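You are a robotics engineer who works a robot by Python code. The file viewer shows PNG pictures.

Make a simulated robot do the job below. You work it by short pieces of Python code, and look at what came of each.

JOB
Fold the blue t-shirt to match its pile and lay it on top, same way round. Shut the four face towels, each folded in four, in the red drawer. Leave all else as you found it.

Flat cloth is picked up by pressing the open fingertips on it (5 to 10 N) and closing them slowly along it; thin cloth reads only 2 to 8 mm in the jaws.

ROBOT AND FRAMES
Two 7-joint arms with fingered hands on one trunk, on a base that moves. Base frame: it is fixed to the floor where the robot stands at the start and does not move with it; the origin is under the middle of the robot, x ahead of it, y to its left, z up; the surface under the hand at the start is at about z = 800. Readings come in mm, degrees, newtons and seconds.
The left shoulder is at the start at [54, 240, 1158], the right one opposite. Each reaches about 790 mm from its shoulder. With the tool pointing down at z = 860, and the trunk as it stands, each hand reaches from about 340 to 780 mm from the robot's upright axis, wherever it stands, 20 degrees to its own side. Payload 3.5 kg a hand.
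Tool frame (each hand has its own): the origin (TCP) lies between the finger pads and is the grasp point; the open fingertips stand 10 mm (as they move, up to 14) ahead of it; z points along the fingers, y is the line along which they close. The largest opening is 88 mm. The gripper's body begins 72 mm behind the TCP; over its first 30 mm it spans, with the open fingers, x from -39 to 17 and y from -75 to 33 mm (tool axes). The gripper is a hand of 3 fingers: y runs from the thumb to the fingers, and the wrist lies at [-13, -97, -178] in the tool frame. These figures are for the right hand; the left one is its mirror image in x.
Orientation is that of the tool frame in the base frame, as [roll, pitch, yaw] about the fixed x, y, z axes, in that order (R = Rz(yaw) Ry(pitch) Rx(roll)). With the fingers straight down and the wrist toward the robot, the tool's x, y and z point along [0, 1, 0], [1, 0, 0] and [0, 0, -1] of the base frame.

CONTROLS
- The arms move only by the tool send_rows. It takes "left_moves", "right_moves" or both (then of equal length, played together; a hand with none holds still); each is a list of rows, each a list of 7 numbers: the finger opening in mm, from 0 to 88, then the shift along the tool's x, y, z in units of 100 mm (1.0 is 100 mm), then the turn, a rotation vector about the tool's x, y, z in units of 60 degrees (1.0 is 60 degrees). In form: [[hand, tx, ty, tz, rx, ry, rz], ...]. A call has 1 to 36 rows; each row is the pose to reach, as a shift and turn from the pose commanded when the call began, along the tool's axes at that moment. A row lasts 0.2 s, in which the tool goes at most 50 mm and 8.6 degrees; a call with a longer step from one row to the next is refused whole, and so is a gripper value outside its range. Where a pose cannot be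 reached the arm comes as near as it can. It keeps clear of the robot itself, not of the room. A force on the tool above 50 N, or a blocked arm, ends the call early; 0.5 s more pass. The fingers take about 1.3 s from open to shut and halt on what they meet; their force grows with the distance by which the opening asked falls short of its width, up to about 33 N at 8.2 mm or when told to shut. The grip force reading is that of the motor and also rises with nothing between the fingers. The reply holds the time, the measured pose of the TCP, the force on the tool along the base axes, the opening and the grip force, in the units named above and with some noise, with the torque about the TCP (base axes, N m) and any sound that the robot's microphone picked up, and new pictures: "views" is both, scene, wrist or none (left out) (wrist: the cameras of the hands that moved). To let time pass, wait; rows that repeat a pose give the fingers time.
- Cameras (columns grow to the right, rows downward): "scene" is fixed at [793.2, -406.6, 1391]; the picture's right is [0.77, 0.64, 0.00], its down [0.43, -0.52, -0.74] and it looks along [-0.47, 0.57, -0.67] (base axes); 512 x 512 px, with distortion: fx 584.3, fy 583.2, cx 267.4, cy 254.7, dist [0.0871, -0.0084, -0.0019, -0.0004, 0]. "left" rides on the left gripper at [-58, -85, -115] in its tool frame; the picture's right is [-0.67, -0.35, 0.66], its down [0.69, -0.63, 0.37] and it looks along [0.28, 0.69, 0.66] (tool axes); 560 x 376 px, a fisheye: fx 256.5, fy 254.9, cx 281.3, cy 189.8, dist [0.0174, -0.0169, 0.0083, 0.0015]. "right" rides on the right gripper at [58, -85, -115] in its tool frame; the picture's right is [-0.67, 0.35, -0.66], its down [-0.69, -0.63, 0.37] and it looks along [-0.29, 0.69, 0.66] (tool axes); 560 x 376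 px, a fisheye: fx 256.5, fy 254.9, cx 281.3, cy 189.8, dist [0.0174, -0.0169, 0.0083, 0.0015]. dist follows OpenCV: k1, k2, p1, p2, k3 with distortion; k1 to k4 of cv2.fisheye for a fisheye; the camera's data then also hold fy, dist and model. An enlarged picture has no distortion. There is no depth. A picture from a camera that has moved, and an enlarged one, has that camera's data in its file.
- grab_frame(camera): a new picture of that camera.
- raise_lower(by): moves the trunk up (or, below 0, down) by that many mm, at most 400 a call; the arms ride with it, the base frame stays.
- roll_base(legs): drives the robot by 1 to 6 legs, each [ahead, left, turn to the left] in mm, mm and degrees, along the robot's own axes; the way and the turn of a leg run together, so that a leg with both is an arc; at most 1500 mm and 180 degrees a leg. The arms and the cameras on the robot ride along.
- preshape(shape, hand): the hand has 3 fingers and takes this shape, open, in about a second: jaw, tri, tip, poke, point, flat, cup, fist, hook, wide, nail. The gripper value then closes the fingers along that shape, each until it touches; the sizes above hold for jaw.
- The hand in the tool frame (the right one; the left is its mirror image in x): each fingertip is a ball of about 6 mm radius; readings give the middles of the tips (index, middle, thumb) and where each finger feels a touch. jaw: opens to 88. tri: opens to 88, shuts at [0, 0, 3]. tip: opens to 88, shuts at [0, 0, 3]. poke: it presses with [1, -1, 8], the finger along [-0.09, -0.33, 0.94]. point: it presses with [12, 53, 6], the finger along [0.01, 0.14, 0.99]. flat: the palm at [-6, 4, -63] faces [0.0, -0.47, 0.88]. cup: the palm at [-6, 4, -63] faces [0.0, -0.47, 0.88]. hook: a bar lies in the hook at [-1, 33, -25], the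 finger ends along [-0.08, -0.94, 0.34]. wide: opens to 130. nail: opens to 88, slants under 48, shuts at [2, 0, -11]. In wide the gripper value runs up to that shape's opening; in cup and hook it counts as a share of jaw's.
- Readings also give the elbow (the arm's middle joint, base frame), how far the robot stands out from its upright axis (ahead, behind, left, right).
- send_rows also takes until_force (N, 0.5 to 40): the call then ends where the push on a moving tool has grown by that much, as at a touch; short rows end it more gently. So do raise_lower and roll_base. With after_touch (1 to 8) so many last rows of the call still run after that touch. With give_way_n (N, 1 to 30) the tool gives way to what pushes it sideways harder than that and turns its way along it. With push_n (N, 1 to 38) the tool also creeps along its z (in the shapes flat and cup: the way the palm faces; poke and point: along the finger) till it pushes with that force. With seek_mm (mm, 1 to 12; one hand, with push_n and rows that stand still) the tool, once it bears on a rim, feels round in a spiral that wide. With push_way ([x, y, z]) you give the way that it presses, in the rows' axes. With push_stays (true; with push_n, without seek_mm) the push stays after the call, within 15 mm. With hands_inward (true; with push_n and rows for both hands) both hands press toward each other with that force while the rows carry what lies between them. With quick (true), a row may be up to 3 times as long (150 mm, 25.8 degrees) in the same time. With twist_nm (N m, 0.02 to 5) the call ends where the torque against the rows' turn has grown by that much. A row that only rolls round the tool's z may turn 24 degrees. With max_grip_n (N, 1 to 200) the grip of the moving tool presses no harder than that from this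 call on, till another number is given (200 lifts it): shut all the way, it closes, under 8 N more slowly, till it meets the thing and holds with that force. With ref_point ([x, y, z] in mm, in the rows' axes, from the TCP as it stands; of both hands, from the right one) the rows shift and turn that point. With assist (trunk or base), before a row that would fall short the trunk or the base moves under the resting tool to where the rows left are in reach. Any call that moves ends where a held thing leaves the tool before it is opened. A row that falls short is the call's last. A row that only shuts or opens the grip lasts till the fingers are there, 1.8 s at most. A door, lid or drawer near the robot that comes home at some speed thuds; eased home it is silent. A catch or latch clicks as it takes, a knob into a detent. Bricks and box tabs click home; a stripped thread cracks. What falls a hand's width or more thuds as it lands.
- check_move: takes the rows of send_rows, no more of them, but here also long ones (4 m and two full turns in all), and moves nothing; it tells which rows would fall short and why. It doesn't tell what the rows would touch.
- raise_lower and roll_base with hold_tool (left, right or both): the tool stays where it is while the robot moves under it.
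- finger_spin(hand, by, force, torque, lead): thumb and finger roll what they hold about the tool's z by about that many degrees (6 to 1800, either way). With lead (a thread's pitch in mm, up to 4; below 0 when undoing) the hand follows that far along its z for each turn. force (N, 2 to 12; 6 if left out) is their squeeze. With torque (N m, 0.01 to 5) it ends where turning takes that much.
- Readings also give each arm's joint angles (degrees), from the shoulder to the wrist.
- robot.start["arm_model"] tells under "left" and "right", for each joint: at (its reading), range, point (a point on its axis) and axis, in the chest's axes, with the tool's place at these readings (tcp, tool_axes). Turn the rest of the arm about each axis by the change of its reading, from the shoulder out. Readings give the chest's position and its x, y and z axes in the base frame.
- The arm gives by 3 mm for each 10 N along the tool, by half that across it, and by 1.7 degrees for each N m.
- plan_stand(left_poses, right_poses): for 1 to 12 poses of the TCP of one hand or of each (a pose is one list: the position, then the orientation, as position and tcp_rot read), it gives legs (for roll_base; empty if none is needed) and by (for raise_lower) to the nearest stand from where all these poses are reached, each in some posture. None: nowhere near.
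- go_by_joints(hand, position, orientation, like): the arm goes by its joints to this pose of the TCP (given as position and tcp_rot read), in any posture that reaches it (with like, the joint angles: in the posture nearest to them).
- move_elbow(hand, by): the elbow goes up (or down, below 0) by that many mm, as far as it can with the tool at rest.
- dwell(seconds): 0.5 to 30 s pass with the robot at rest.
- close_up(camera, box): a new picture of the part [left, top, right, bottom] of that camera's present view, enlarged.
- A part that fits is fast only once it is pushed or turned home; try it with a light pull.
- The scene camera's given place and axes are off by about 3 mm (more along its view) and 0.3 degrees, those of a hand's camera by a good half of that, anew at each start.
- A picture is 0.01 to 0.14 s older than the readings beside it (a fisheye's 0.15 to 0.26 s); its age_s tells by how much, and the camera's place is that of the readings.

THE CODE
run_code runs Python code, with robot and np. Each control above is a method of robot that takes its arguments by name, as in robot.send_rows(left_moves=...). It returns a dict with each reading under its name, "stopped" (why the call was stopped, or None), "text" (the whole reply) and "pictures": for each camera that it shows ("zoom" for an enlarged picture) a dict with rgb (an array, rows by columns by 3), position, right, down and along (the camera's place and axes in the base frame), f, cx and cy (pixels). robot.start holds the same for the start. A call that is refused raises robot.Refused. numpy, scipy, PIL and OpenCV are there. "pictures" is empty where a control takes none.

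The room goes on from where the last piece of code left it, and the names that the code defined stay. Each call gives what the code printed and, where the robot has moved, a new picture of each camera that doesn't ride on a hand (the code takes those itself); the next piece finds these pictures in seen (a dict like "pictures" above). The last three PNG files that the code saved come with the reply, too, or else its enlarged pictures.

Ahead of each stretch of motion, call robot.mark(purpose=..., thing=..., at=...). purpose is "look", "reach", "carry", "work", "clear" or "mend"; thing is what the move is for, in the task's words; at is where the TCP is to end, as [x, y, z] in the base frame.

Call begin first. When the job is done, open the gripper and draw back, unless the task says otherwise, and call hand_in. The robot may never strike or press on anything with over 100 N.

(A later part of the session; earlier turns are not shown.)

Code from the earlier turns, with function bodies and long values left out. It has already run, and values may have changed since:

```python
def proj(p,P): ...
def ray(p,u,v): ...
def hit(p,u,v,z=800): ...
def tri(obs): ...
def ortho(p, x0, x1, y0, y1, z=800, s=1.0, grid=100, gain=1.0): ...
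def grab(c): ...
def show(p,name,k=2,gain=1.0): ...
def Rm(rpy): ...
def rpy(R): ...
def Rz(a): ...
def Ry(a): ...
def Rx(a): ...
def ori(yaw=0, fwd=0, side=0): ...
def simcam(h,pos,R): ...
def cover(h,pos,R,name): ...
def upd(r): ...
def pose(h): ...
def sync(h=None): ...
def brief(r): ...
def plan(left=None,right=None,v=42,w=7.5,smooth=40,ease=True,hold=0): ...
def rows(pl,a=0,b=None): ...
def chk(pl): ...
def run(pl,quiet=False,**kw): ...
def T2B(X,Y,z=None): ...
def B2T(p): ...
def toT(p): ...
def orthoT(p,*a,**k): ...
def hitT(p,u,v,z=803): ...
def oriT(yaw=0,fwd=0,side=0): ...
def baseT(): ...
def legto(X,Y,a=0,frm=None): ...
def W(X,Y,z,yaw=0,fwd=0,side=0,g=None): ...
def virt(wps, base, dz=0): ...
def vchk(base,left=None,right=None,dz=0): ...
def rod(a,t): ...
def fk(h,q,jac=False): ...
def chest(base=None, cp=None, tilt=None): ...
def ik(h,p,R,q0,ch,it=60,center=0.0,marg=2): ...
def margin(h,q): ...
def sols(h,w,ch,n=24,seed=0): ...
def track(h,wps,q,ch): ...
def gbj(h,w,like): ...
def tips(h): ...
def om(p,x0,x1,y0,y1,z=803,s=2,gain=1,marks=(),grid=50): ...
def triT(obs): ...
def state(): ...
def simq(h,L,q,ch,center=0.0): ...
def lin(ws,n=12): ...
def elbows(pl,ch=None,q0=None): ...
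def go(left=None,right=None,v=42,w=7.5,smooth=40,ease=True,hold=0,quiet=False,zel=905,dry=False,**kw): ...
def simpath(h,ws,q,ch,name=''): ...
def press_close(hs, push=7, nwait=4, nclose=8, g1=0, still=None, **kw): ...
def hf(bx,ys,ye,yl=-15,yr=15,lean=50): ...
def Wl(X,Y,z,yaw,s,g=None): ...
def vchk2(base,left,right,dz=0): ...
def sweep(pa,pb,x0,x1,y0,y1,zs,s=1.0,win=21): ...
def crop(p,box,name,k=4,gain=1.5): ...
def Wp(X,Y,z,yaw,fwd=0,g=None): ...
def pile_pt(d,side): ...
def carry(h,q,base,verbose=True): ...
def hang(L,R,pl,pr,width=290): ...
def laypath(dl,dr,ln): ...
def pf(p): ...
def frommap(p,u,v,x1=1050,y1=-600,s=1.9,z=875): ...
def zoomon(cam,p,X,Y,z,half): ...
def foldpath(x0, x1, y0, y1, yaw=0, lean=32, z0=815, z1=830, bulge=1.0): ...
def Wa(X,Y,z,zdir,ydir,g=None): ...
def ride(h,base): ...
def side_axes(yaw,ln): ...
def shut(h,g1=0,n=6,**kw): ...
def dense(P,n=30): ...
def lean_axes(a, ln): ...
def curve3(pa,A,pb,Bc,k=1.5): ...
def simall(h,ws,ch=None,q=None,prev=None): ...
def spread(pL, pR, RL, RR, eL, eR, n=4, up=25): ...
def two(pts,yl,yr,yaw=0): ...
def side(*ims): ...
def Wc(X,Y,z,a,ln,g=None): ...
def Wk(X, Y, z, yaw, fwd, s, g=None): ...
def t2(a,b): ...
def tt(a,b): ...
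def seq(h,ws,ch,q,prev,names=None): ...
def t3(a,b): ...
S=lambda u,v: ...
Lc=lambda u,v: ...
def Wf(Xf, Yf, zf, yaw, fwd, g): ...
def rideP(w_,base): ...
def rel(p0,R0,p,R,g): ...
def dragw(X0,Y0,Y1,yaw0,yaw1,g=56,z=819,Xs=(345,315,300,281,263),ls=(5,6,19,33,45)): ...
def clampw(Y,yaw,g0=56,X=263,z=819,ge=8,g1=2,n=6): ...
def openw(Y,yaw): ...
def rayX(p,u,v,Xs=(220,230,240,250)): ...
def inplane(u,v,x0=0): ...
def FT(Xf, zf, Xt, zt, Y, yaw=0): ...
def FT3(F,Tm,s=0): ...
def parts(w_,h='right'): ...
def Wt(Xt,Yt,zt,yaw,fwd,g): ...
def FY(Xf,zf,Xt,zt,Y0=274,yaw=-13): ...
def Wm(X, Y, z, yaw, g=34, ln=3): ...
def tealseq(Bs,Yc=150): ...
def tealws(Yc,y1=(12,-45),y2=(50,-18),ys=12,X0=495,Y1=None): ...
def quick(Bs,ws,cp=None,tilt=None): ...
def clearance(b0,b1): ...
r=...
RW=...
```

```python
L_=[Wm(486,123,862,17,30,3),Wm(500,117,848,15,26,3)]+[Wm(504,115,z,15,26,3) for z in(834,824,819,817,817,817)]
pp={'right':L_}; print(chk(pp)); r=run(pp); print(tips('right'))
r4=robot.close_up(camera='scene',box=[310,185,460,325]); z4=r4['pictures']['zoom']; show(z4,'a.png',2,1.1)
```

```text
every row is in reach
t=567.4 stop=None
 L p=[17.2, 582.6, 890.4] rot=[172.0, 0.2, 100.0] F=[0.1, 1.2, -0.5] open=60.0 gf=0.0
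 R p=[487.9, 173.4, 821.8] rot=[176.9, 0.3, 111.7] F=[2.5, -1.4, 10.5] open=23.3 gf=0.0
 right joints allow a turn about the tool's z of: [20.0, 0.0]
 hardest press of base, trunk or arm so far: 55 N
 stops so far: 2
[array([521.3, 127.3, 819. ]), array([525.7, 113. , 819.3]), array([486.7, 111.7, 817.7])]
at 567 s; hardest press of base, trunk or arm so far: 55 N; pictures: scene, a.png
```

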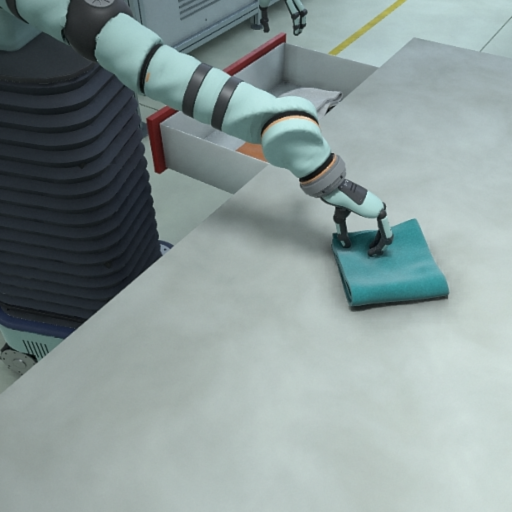

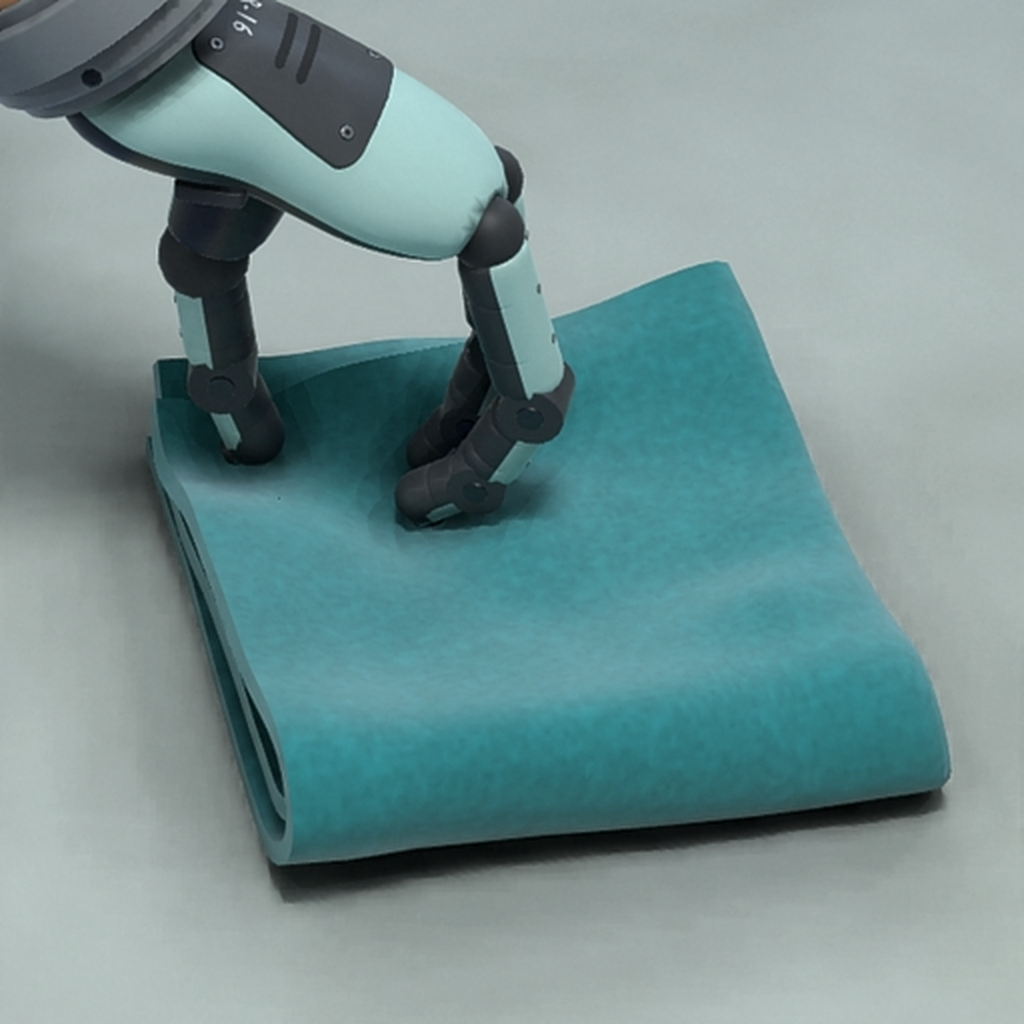

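```python
robot.mark(purpose='work',thing='teal face towel (slide and turn its spine to the edge)',at=Wm(347,100,819,-48,26)[0].tolist())
RW=[Wm(490,109,819,15,26,3),Wm(390,55,819,12,26,3),Wm(356,68,819,-16,26,3),Wm(347,100,819,-48,26,3)]
go(None,RW,v=24,w=6.5,smooth=20,dry=True)
r=go(None,RW,v=24,w=6.5,smooth=20); print(tips('right'))
r4=robot.close_up(camera='scene',box=[190,160,380,330]); z4=r4['pictures']['zoom']; show(z4,'a.png',2,1.1)
pR=grab('right')
side(om(pR,220,500,-70,190,z=812,s=2.2,gain=1.4),om(z4,220,500,-70,190,z=812,s=2.2)).save('c.png')
```

```text
every row is in reach 16 rows
  right {'zmin': None, 'last': array([ 115.,  -63., 1065.]), 'err': 0, 'marg': 21, 'wrist': 993, 'q': array([  60.,   48.,  -64.,   80.,   72., -114.,  151.])}
t=570.9 stop=None
 L p=[17.6, 582.5, 890.4] rot=[172.0, 0.2, 100.0] F=[-1.1, -0.3, 1.4] open=60.0 gf=0.1
 R p=[333.1, 140.4, 822.6] rot=[176.8, 0.1, 48.8] F=[-0.1, -3.7, 6.9] open=17.3 gf=1.1
 right joints allow a turn about the tool's z of: [20.0, -90.0]
 hardest press of base, trunk or arm so far: 55 N
 stops so far: 2
[array([360.8,  94. , 819.9]), array([350.2,  84.4, 820.2]), array([337.9, 111.3, 819.2])]
at 571 s; hardest press of base, trunk or arm so far: 55 N; pictures: scene, a.png, c.png
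```

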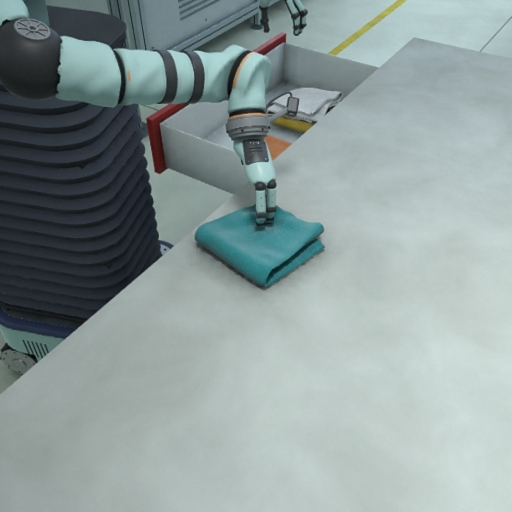

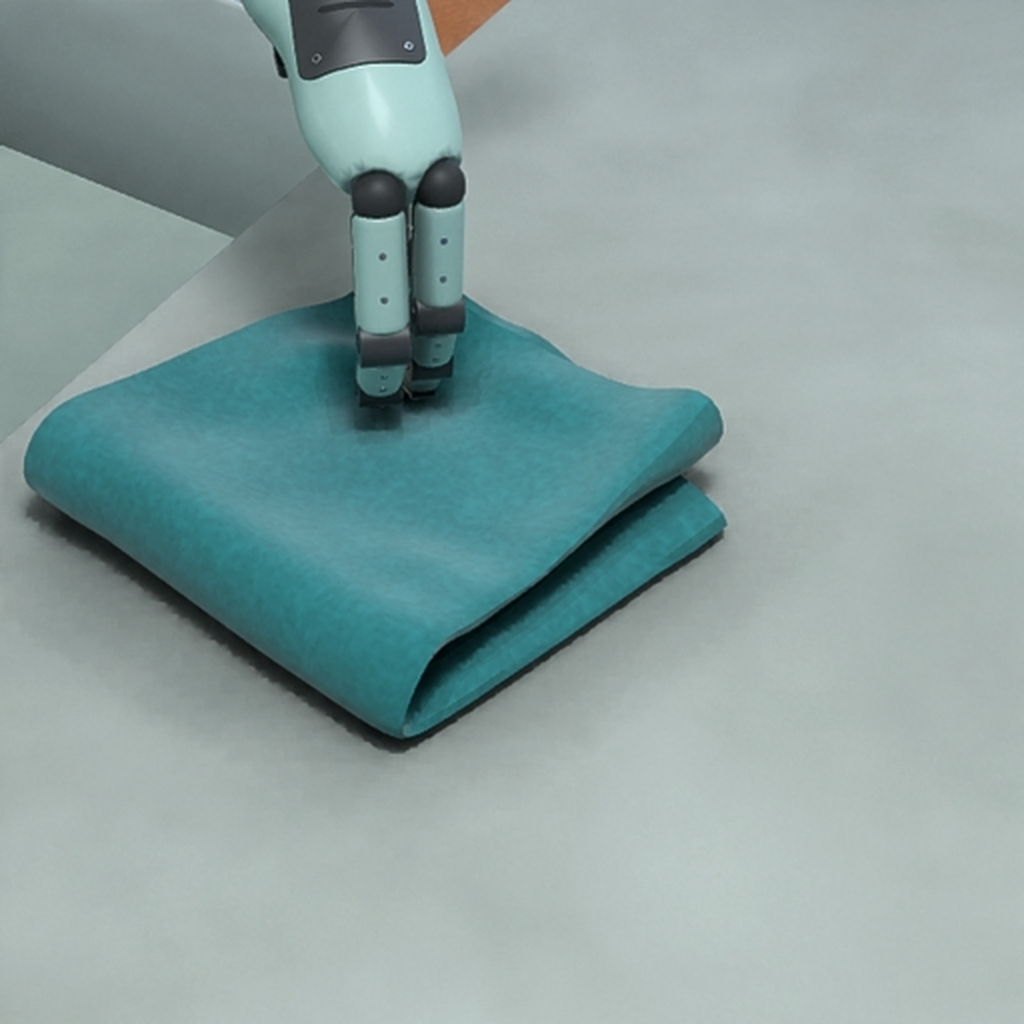

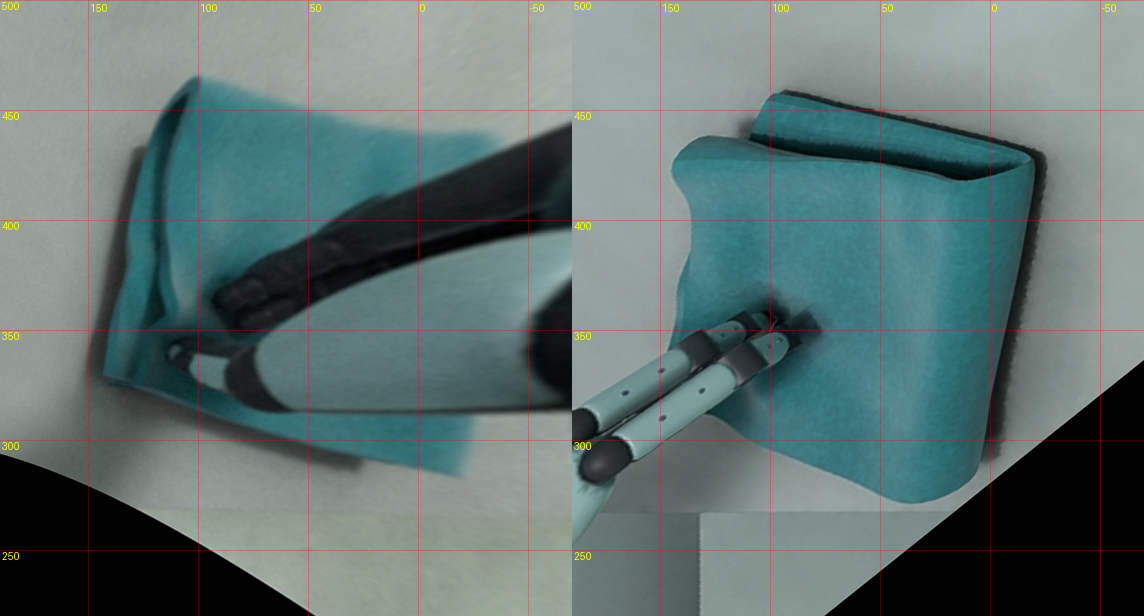

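```python
RW1=[Wm(348,98,848,-46,30,3),Wm(368,58,852,44,42,2),Wm(368,58,832,44,42,2)]
pp=plan(None,RW1,v=30,w=8,smooth=12)
pp['right']+=[Wm(368,58,z,44,42,2) for z in(824,820.5,820)]
print(chk(pp),elbows(pp))
full={'right':pp['right']+[Wm(368-22*t,58,820,44-50*t,42,2) for t in np.linspace(0,1,8)[1:]]+[Wm(346-49*t,58+2*t,820,-6-28*t,42,2) for t in np.linspace(0,1,6)[1:]]}
print(len(full['right']),chk(full),elbows(full))
```

```text
every row is in reach {'right': {'zmin': None, 'last': array([  84., -163., 1120.]), 'err': 0, 'marg': 20, 'wrist': 997, 'q': array([ 57.,  70., -72.,  78., 102., -30.,  -2.])}}
29 every row is in reach {'right': {'zmin': None, 'last': array([  93., -139., 1093.]), 'err': 0, 'marg': 20, 'wrist': 997, 'q': array([  56.,   63.,  -69.,  102.,   67., -103.,  145.])}}
at 571 s; hardest press of base, trunk or arm so far: 55 N; pictures: scene
```

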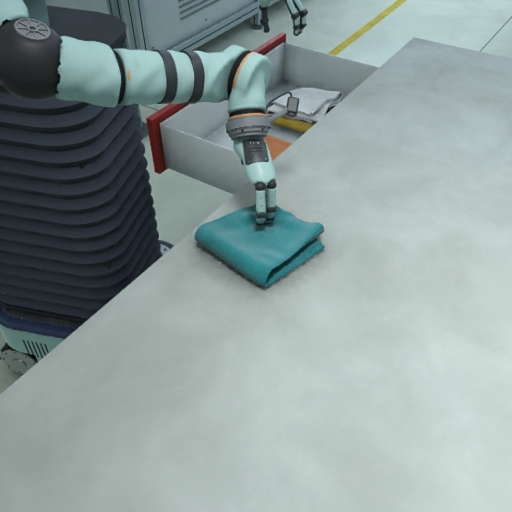

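```python
robot.mark(purpose='work',thing='teal face towel (slide and turn its spine to the edge)',at=full['right'][-1][0].tolist())
r=run(full); print(tips('right'))
r4=robot.close_up(camera='scene',box=[130,150,320,320]); z4=r4['pictures']['zoom']; show(z4,'a.png',2,1.1)
pR=grab('right')
side(om(pR,170,450,-70,190,z=812,s=2.2,gain=1.4),om(z4,170,450,-70,190,z=812,s=2.2)).save('c.png')
```

```text
t=577.2 stop=None
 L p=[17.9, 582.4, 890.4] rot=[172.0, 0.2, 100.0] F=[-1.1, 1.5, -0.3] open=60.0 gf=0.0
 R p=[288.1, 94.7, 823.8] rot=[177.8, -0.2, 62.8] F=[2.3, -0.8, 6.1] open=41.8 gf=0.1
 right joints allow a turn about the tool's z of: [20.0, -70.0]
 hardest press of base, trunk or arm so far: 55 N
 stops so far: 2
[array([322.5,  50.9, 821.6]), array([313.9,  39.9, 822.4]), array([275. ,  78.1, 819.5])]
at 577 s; hardest press of base, trunk or arm so far: 55 N; pictures: scene, a.png, c.png
```

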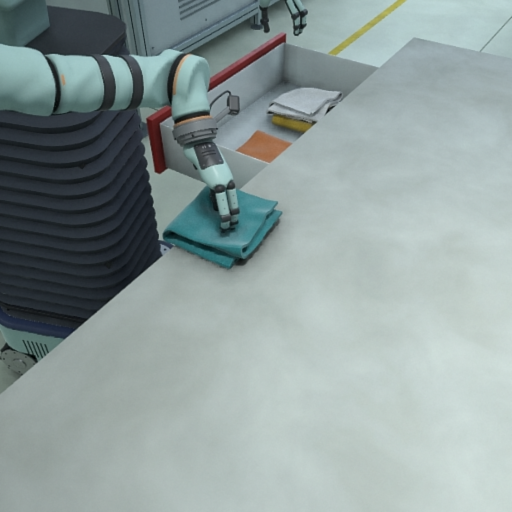

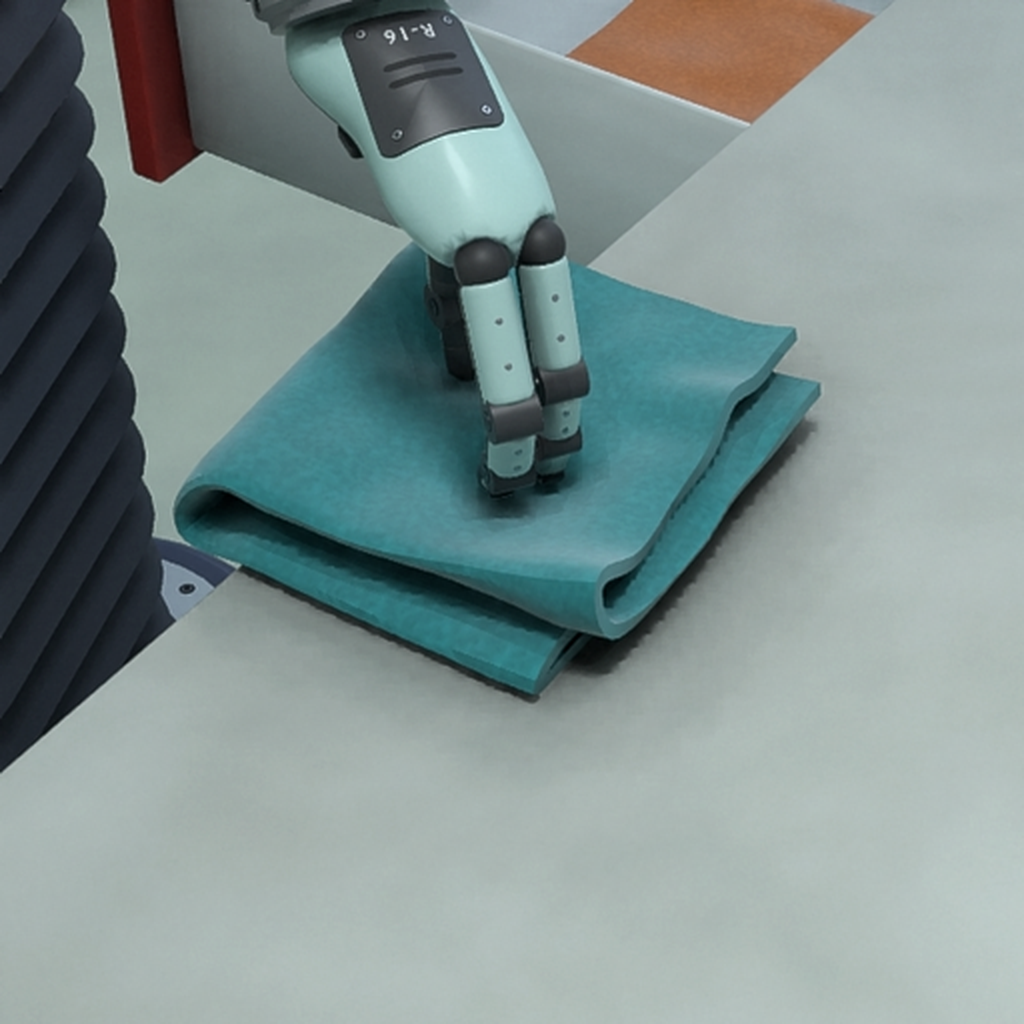

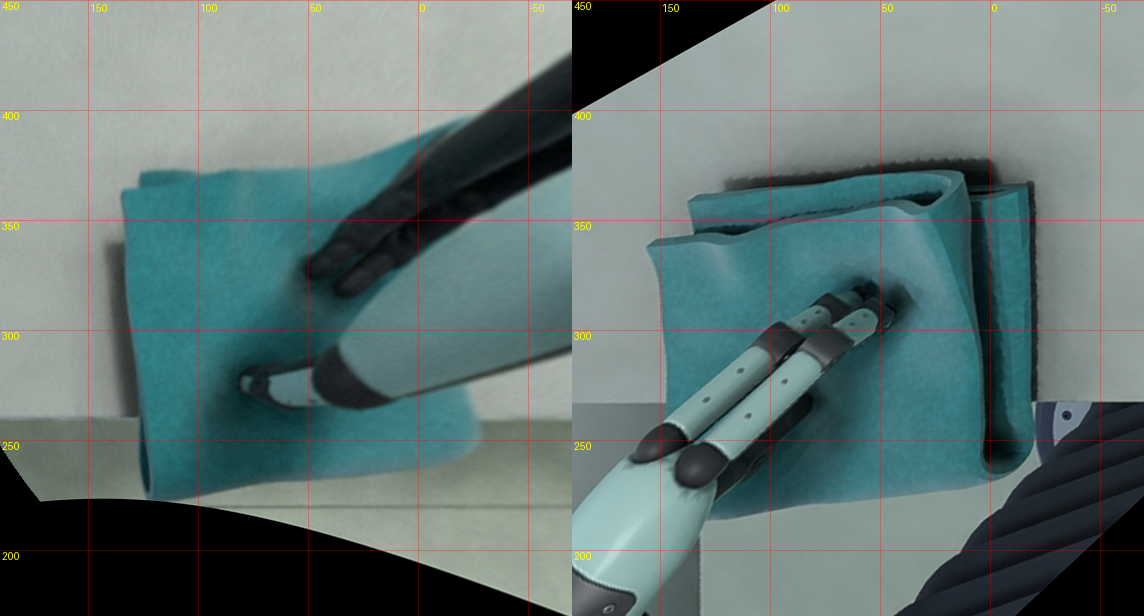

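```python
Y0,ys=57,9
robot.mark(purpose='reach',thing='teal face towel (clamp the spine)',at=FY(258,824,246,807,Y0,ys)[0].tolist())
RW=[Wm(294,60,850,-30,44,3),FT3((288,58,853),(222,58,848)),FY(279,848,199,822,Y0,ys),FY(283,835,205,778,Y0,ys),FY(286,826,230,763,Y0,ys)]
pp=plan(None,RW,v=24,smooth=12)
path=[(286,825,238,764),(286,825,245,767),(285,829,246,774),(281,833,246,782),(276,835,246,790),(270,835,246,798),(264,831,246,803),(258,824,246,807)]
pp['right']+=[FY(*a,Y0,ys) for a in path]; pp['right'].append((pp['right'][-1][0],pp['right'][-1][1],2.))
print(len(pp['right']),chk(pp),elbows(pp))
print([np.round(B2T(x[0]+x[1]@np.array([0,-(x[2]/2+6.5),2]))).tolist() for x in pp['right']])
print(parts(pp['right'][-8]))
```

```text
22 every row is in reach {'right': {'zmin': None, 'last': array([ -15., -207., 1012.]), 'err': 0, 'marg': 19, 'wrist': 822, 'q': array([ 20.,  63., -65., 108., -37., -86., 150.])}}
[[272.0, 75.0, 831.0], [265.0, 73.0, 847.0], [255.0, 70.0, 849.0], [243.0, 66.0, 848.0], [232.0, 62.0, 848.0], [222.0, 58.0, 846.0], [211.0, 54.0, 837.0], [203.0, 51.0, 824.0], [200.0, 50.0, 809.0], [203.0, 50.0, 792.0], [209.0, 51.0, 777.0], [223.0, 53.0, 767.0], [230.0, 54.0, 763.0], [238.0, 56.0, 764.0], [245.0, 57.0, 767.0], [246.0, 57.0, 774.0], [246.0, 57.0, 782.0], [246.0, 57.0, 790.0], [246.0, 57.0, 798.0], [246.0, 57.0, 803.0], [246.0, 57.0, 807.0], [248.0, 57.0, 809.0]]
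{'tcp': [264.0, 60.0, 797.0], 'cam': [114.0, 95.0, 795.0], 'wrist': [67.0, 16.0, 822.0], 'body': [163.0, 44.0, 778.0]}
at 577 s; hardest press of base, trunk or arm so far: 55 N; pictures: scene
```

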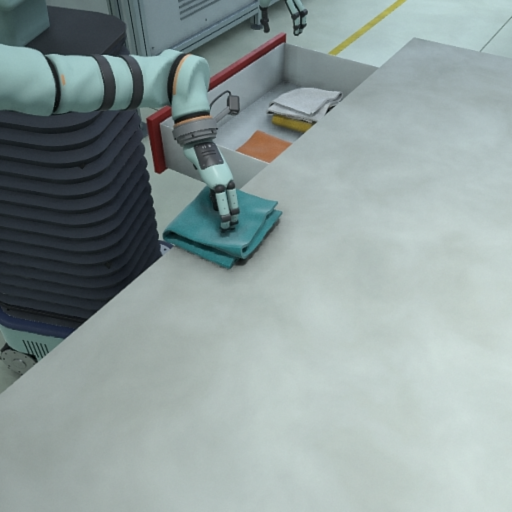

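```python
r=run(pp,max_grip_n=9); print(tips('right'))
r1=robot.close_up(camera='right',box=[140,110,380,350]); show(r1['pictures']['zoom'],'a.png',2,1.9)
r4=robot.close_up(camera='scene',box=[130,150,320,320]); z4=r4['pictures']['zoom']; show(z4,'c.png',2,1.1)
```

```text
t=582.4 stop=None
 L p=[17.9, 582.1, 890.5] rot=[172.0, 0.2, 100.0] F=[-0.6, 0.8, 1.1] open=60.0 gf=0.0
 R p=[241.1, 87.2, 816.7] rot=[125.6, 0.0, 105.7] F=[2.1, -3.2, 2.2] open=11.3 gf=8.4
 right joints allow a turn about the tool's z of: [130.0, -140.0]
 hardest press of base, trunk or arm so far: 55 N
 stops so far: 2
[array([255.4,  65.8, 821.8]), array([258.9,  51.1, 824.2]), array([244.3,  58.5, 805.8])]
at 582 s; hardest press of base, trunk or arm so far: 55 N; pictures: scene, a.png, c.png
```

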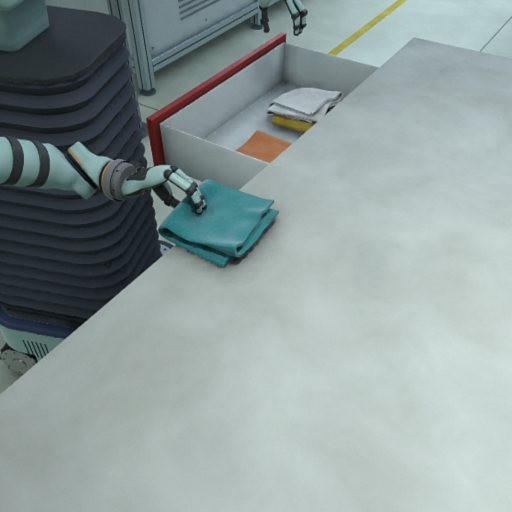

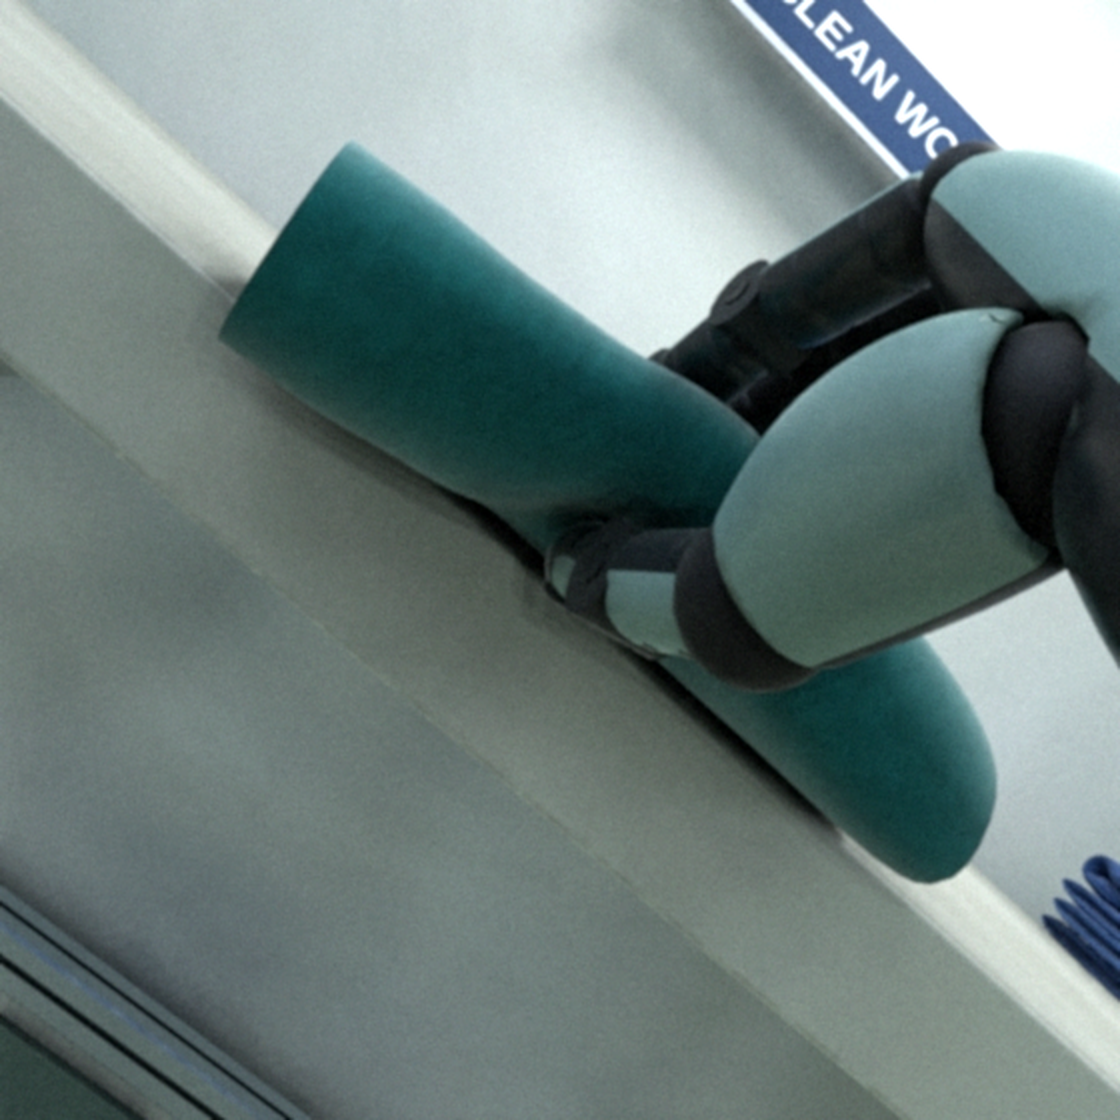

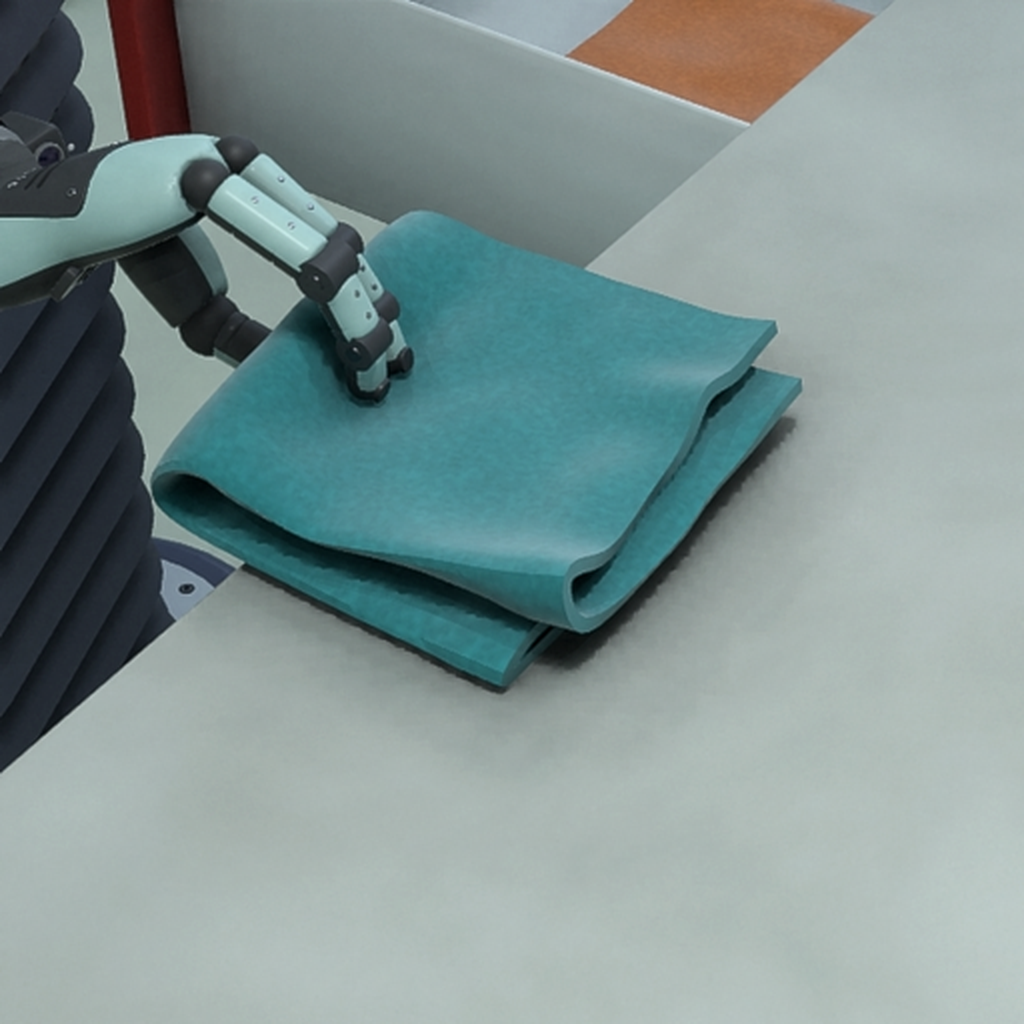

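```python
print(clearance(baseT(),(-347,600,0)))
robot.mark(purpose='carry',thing='teal face towel (onto the orange one in the red drawer)',at=T2B(205,462,835).tolist())
sync('right')
RW=[W(236,60,866,10,45),W(205,85,918,14,30),W(228,235,935,20,16)]
go(None,RW,v=30,smooth=40,dry=True)
r=go(None,RW,v=30,smooth=40)
if not r['stopped'] and min(clearance(baseT(),(-347,600,0)))>=218:
    r=upd(robot.roll_base(legs=[legto(-347,600,0)])); brief(r); sync(); state()
pL=grab('left'); pR=grab('right'); show(pL,'a.png',2,1.1); show(pR,'b.png',2,1.5)
```

```text
[234, 233, 233, 233, 234, 235, 232, 230, 228, 227, 226, 226, 227]
every row is in reach 10 rows
  right {'zmin': None, 'last': array([ 101., -113., 1075.]), 'err': 0, 'marg': 4, 'wrist': 865, 'q': array([ 55.,  57., -58., 126.,  48., -97., 108.])}
t=585.5 stop=None
 L p=[17.8, 582.4, 890.4] rot=[172.0, 0.2, 100.0] F=[-0.6, 0.1, 0.4] open=60.0 gf=0.1
 R p=[201.4, 259.2, 934.4] rot=[163.8, 0.1, 116.5] F=[-0.1, -2.5, 0.5] open=9.1 gf=9.4
 right joints allow a turn about the tool's z of: [40.0, -60.0]
 hardest press of base, trunk or arm so far: 55 N
 stops so far: 2
t=588.5 stop=None
 L p=[43.9, 823.3, 890.2] rot=[172.0, 0.2, 79.8] F=[-1.3, 1.7, -0.6] open=60.0 gf=0.1
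 R p=[104.3, 456.6, 934.5] rot=[163.8, 0.1, 96.3] F=[-0.8, -0.4, 1.5] open=9.1 gf=9.2
 hardest press of base, trunk or arm so far: 55 N
 stops so far: 2
base [-345.1  601.1   -0.6] chest local [   8.7    2.7 1167.7] tilt 6.9 travel [-244.0, 210.0] out [540.0, 250.0, 550.0, 510.0]
  left T [136.8 813.  890.2] elbow [-164.3 1075.5 1018. ] [29.1, 58.0, -31.0, 123.5, 55.2, -76.2, 63.2]
  right T [155.3 441.9 934.5] elbow [ -83.7  157.5 1079. ] [56.2, 57.4, -59.0, 126.8, 47.7, -96.8, 109.5]
at 589 s; hardest press of base, trunk or arm so far: 55 N; pictures: scene, a.png, b.png
```

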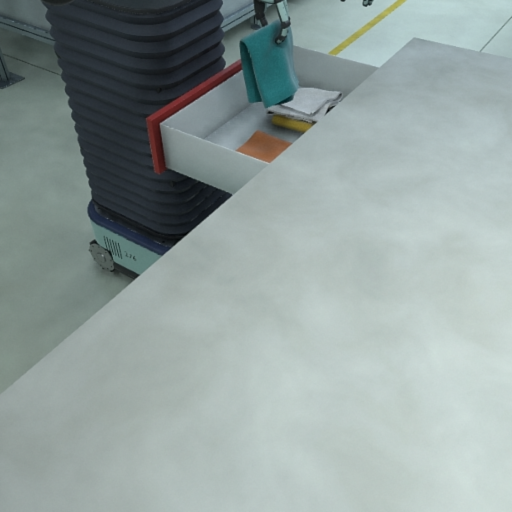

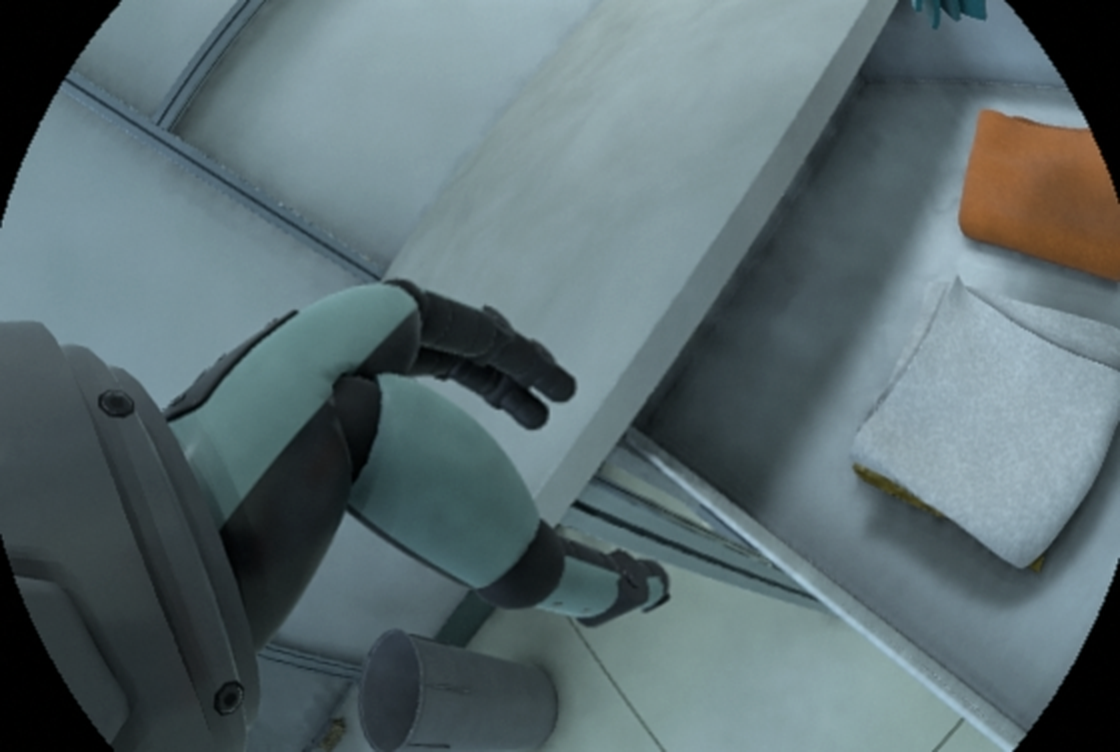

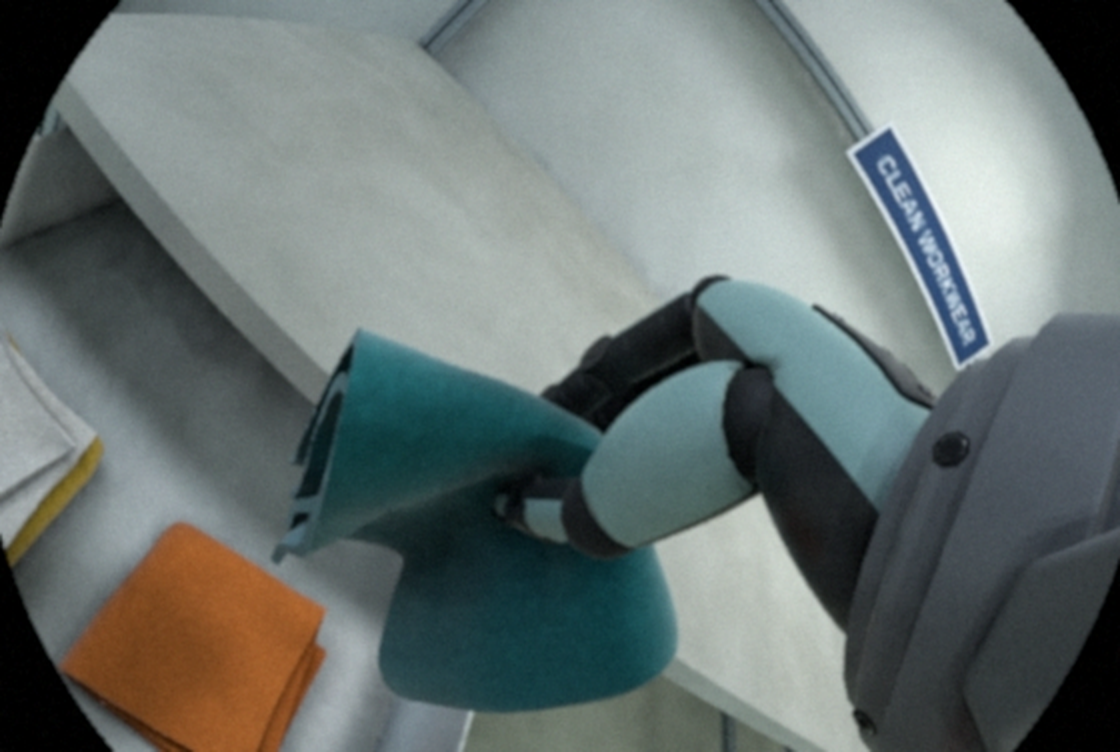

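```python
r4=robot.close_up(camera='scene',box=[205,0,345,140]); z4=r4['pictures']['zoom']; show(z4,'c.png',2,1.3)
r2=robot.close_up(camera='left',box=[430,0,530,60]); zl=r2['pictures']['zoom']; show(zl,'a.png',2,1.5)
r1=robot.close_up(camera='right',box=[110,150,350,376]); zr=r1['pictures']['zoom']; show(zr,'b.png',2,1.9)
for z in(815,825): print(z,'L1 corner',hitT(pR,277/2,560/2,z),'inner',hitT(pR,402/2,553/2,z),'right loop',hitT(pR,385/2,685/2,z))
print('orange',[hitT(pR,u/2,v/2,665).tolist() for u,v in((178,522),(325,610),(65,668))])
```

```text
815 L1 corner [140.2 474.9 815. ] inner [185.6 426.1 815. ] right loop [120.5 407.1 815. ]
825 L1 corner [135.4 476.1 825. ] inner [178.6 429.7 825. ] right loop [116.6 411.6 825. ]
orange [[182.9, 528.4, 665.0], [203.4, 407.0, 665.0], [54.3, 528.0, 665.0]]
at 589 s; hardest press of base, trunk or arm so far: 55 N; pictures: c.png, a.png, b.png
```

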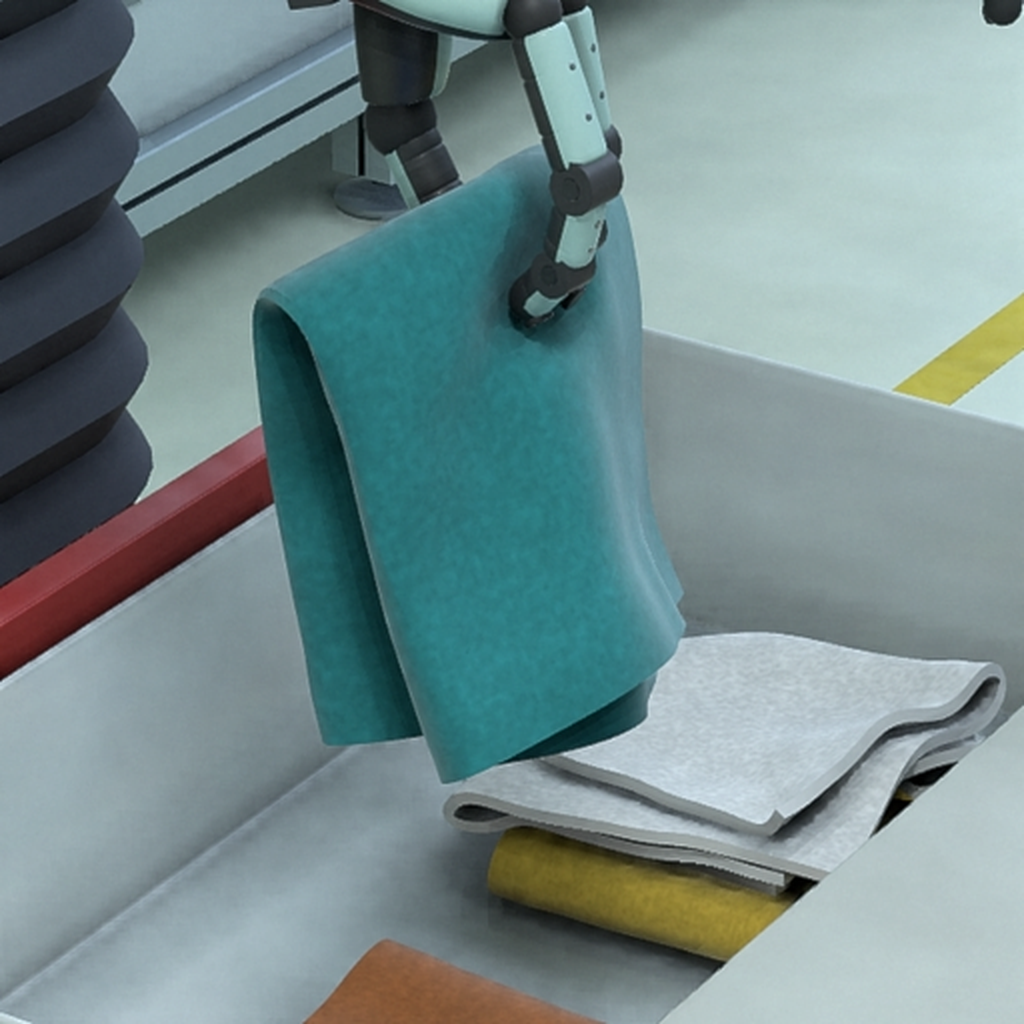

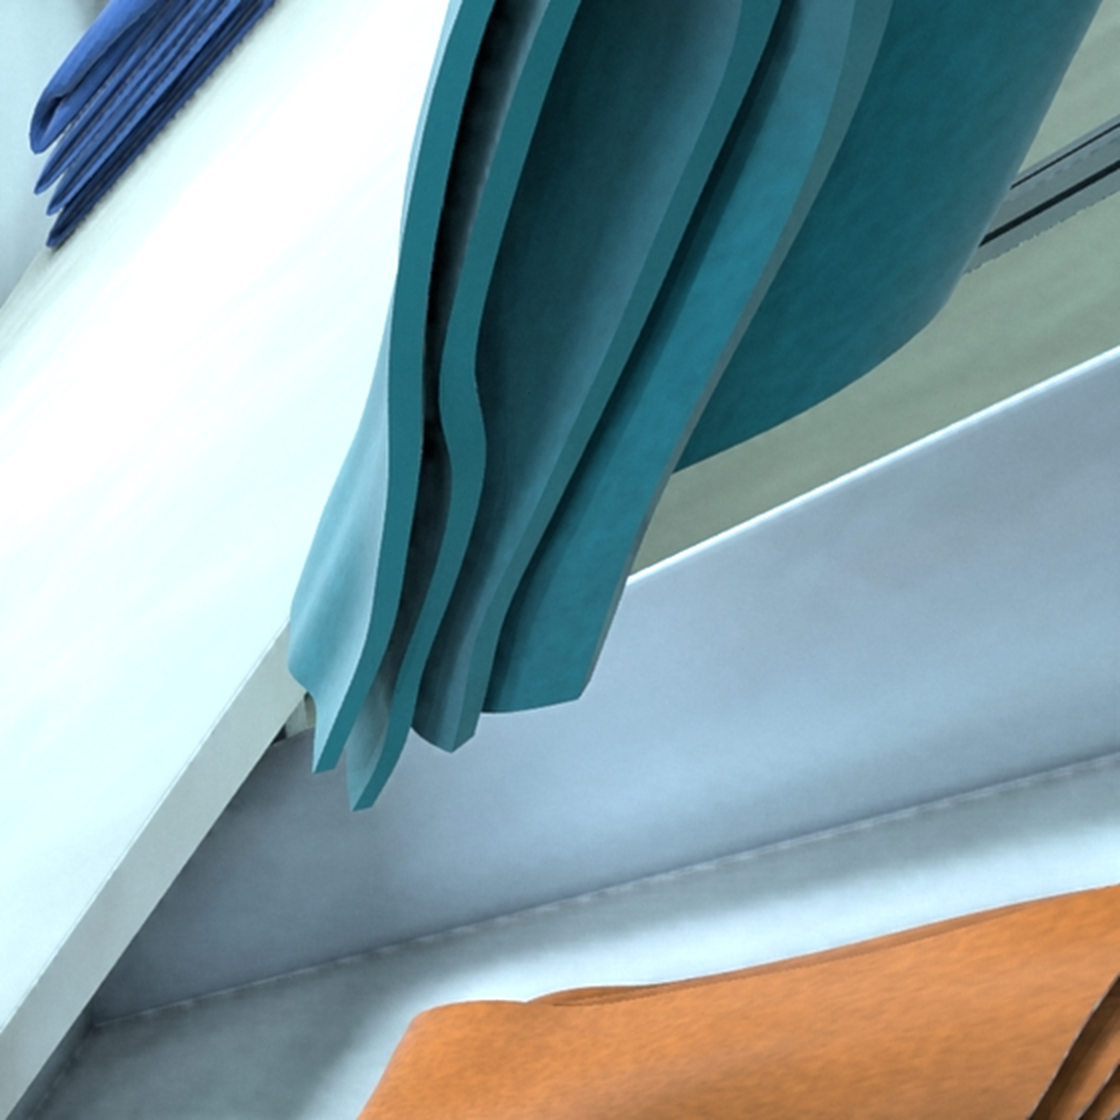

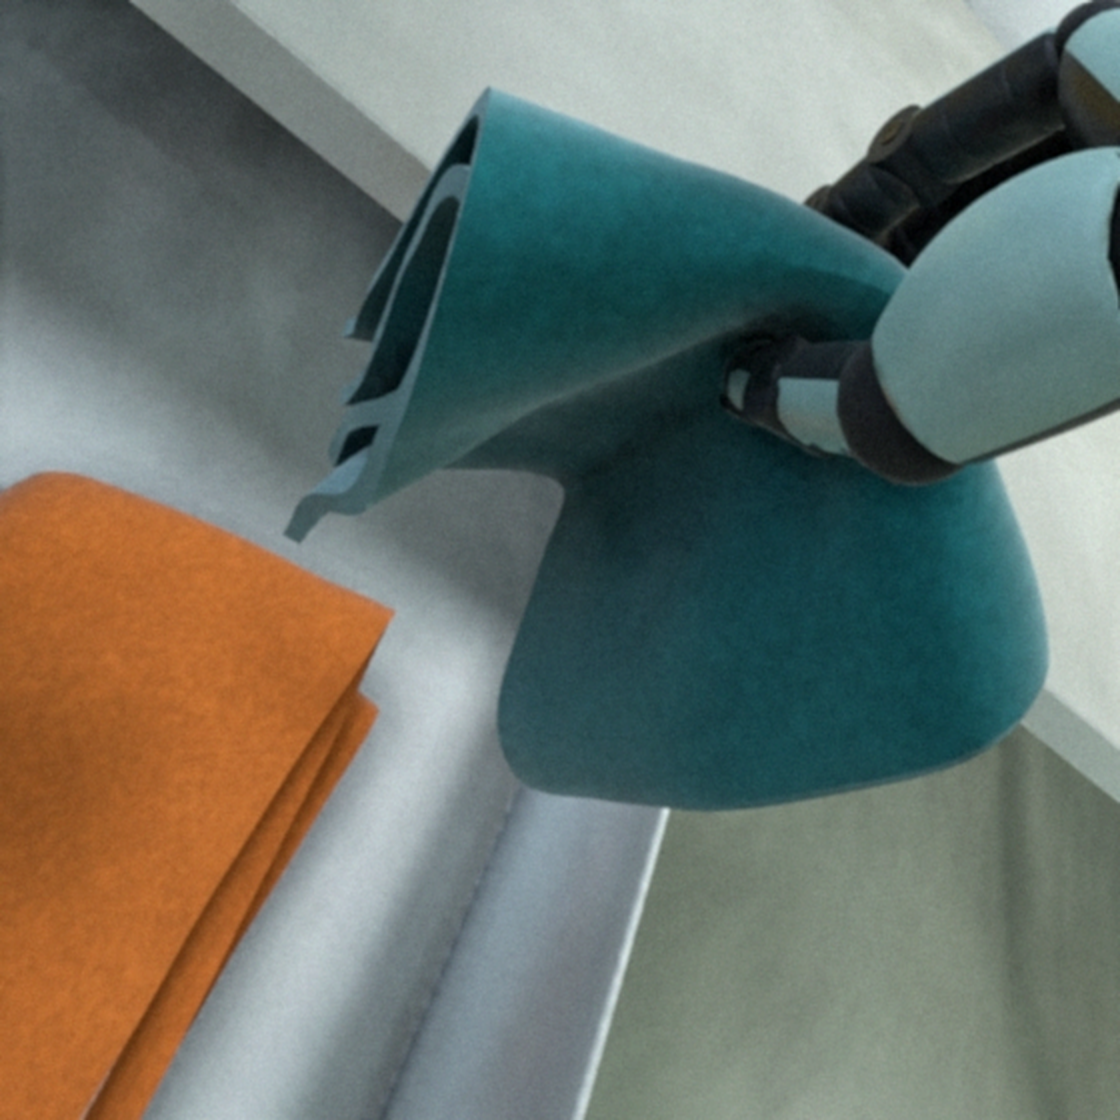

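```python
print('L1 corner',triT([(zl,582/2,697/2),(zr,290/2,538/2)]))
print('L2 corner',triT([(zl,458/2,748/2),(zr,333/2,457/2)]))
print('L4 corner',triT([(zl,322/2,772/2),(zr,348/2,335/2),(z4,682/2,598/2)]))
print('lower loop end',triT([(zl,930/2,322/2),(zr,512/2,765/2),(z4,326/2,745/2)]))
print('V inner',triT([(zr,564/2,485/2),(z4,646/2,715/2)]))
print('upper loop end',[hitT(z4,448/2,783/2,z).tolist() for z in(820,830)])
```

```text
L1 corner (array([136.8, 473.4, 815. ]), [0.2, 0.2])
L2 corner (array([155. , 477.7, 817. ]), [0.0, 0.0])
L4 corner (array([172.3, 495. , 833.4]), [0.9, 1.6, 1.4])
lower loop end (array([120.2, 400.5, 816.7]), [2.5, 4.6, 4.0])
V inner (array([188.4, 432.9, 825.4]), [10.3, 10.3])
upper loop end [[162.9, 390.7, 820.0], [173.0, 375.2, 830.0]]
at 589 s; hardest press of base, trunk or arm so far: 55 N; pictures: none, as the robot has not moved
```

```python
RW=[W(60,460,870,4,2),W(30,463,815,4,0),W(48,463,781,4,0),W(95,463,766,3,-2),W(136,463,739,2,-4),W(166,463,702,1,-6)]
pp=go(None,RW,v=22,smooth=14,dry=True)
print([np.round(B2T(x[0]))[[0,2]].tolist() for x in pp['right']]); print(parts(RW[1]),parts(RW[-1]))
```

```text
every row is in reach 18 rows
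  right {'zmin': None, 'last': array([ -69.,  237., 1002.]), 'err': 0, 'marg': 11, 'wrist': 889, 'q': array([ 52.,  37., -73.,  84.,  45., -66.,  90.])}
[[147.0, 929.0], [129.0, 917.0], [112.0, 905.0], [95.0, 894.0], [77.0, 882.0], [61.0, 869.0], [50.0, 851.0], [40.0, 833.0], [33.0, 813.0], [41.0, 794.0], [56.0, 779.0], [76.0, 772.0], [96.0, 765.0], [114.0, 754.0], [131.0, 742.0], [146.0, 727.0], [159.0, 710.0], [166.0, 702.0]]
{'tcp': [30.0, 463.0, 815.0], 'cam': [-59.0, 515.0, 930.0], 'wrist': [-66.0, 443.0, 993.0], 'body': [-45.0, 458.0, 887.0]} {'tcp': [166.0, 463.0, 702.0], 'cam': [92.0, 520.0, 825.0], 'wrist': [88.0, 449.0, 889.0], 'body': [99.0, 462.0, 781.0]}
at 589 s; hardest press of base, trunk or arm so far: 55 N; pictures: scene
```

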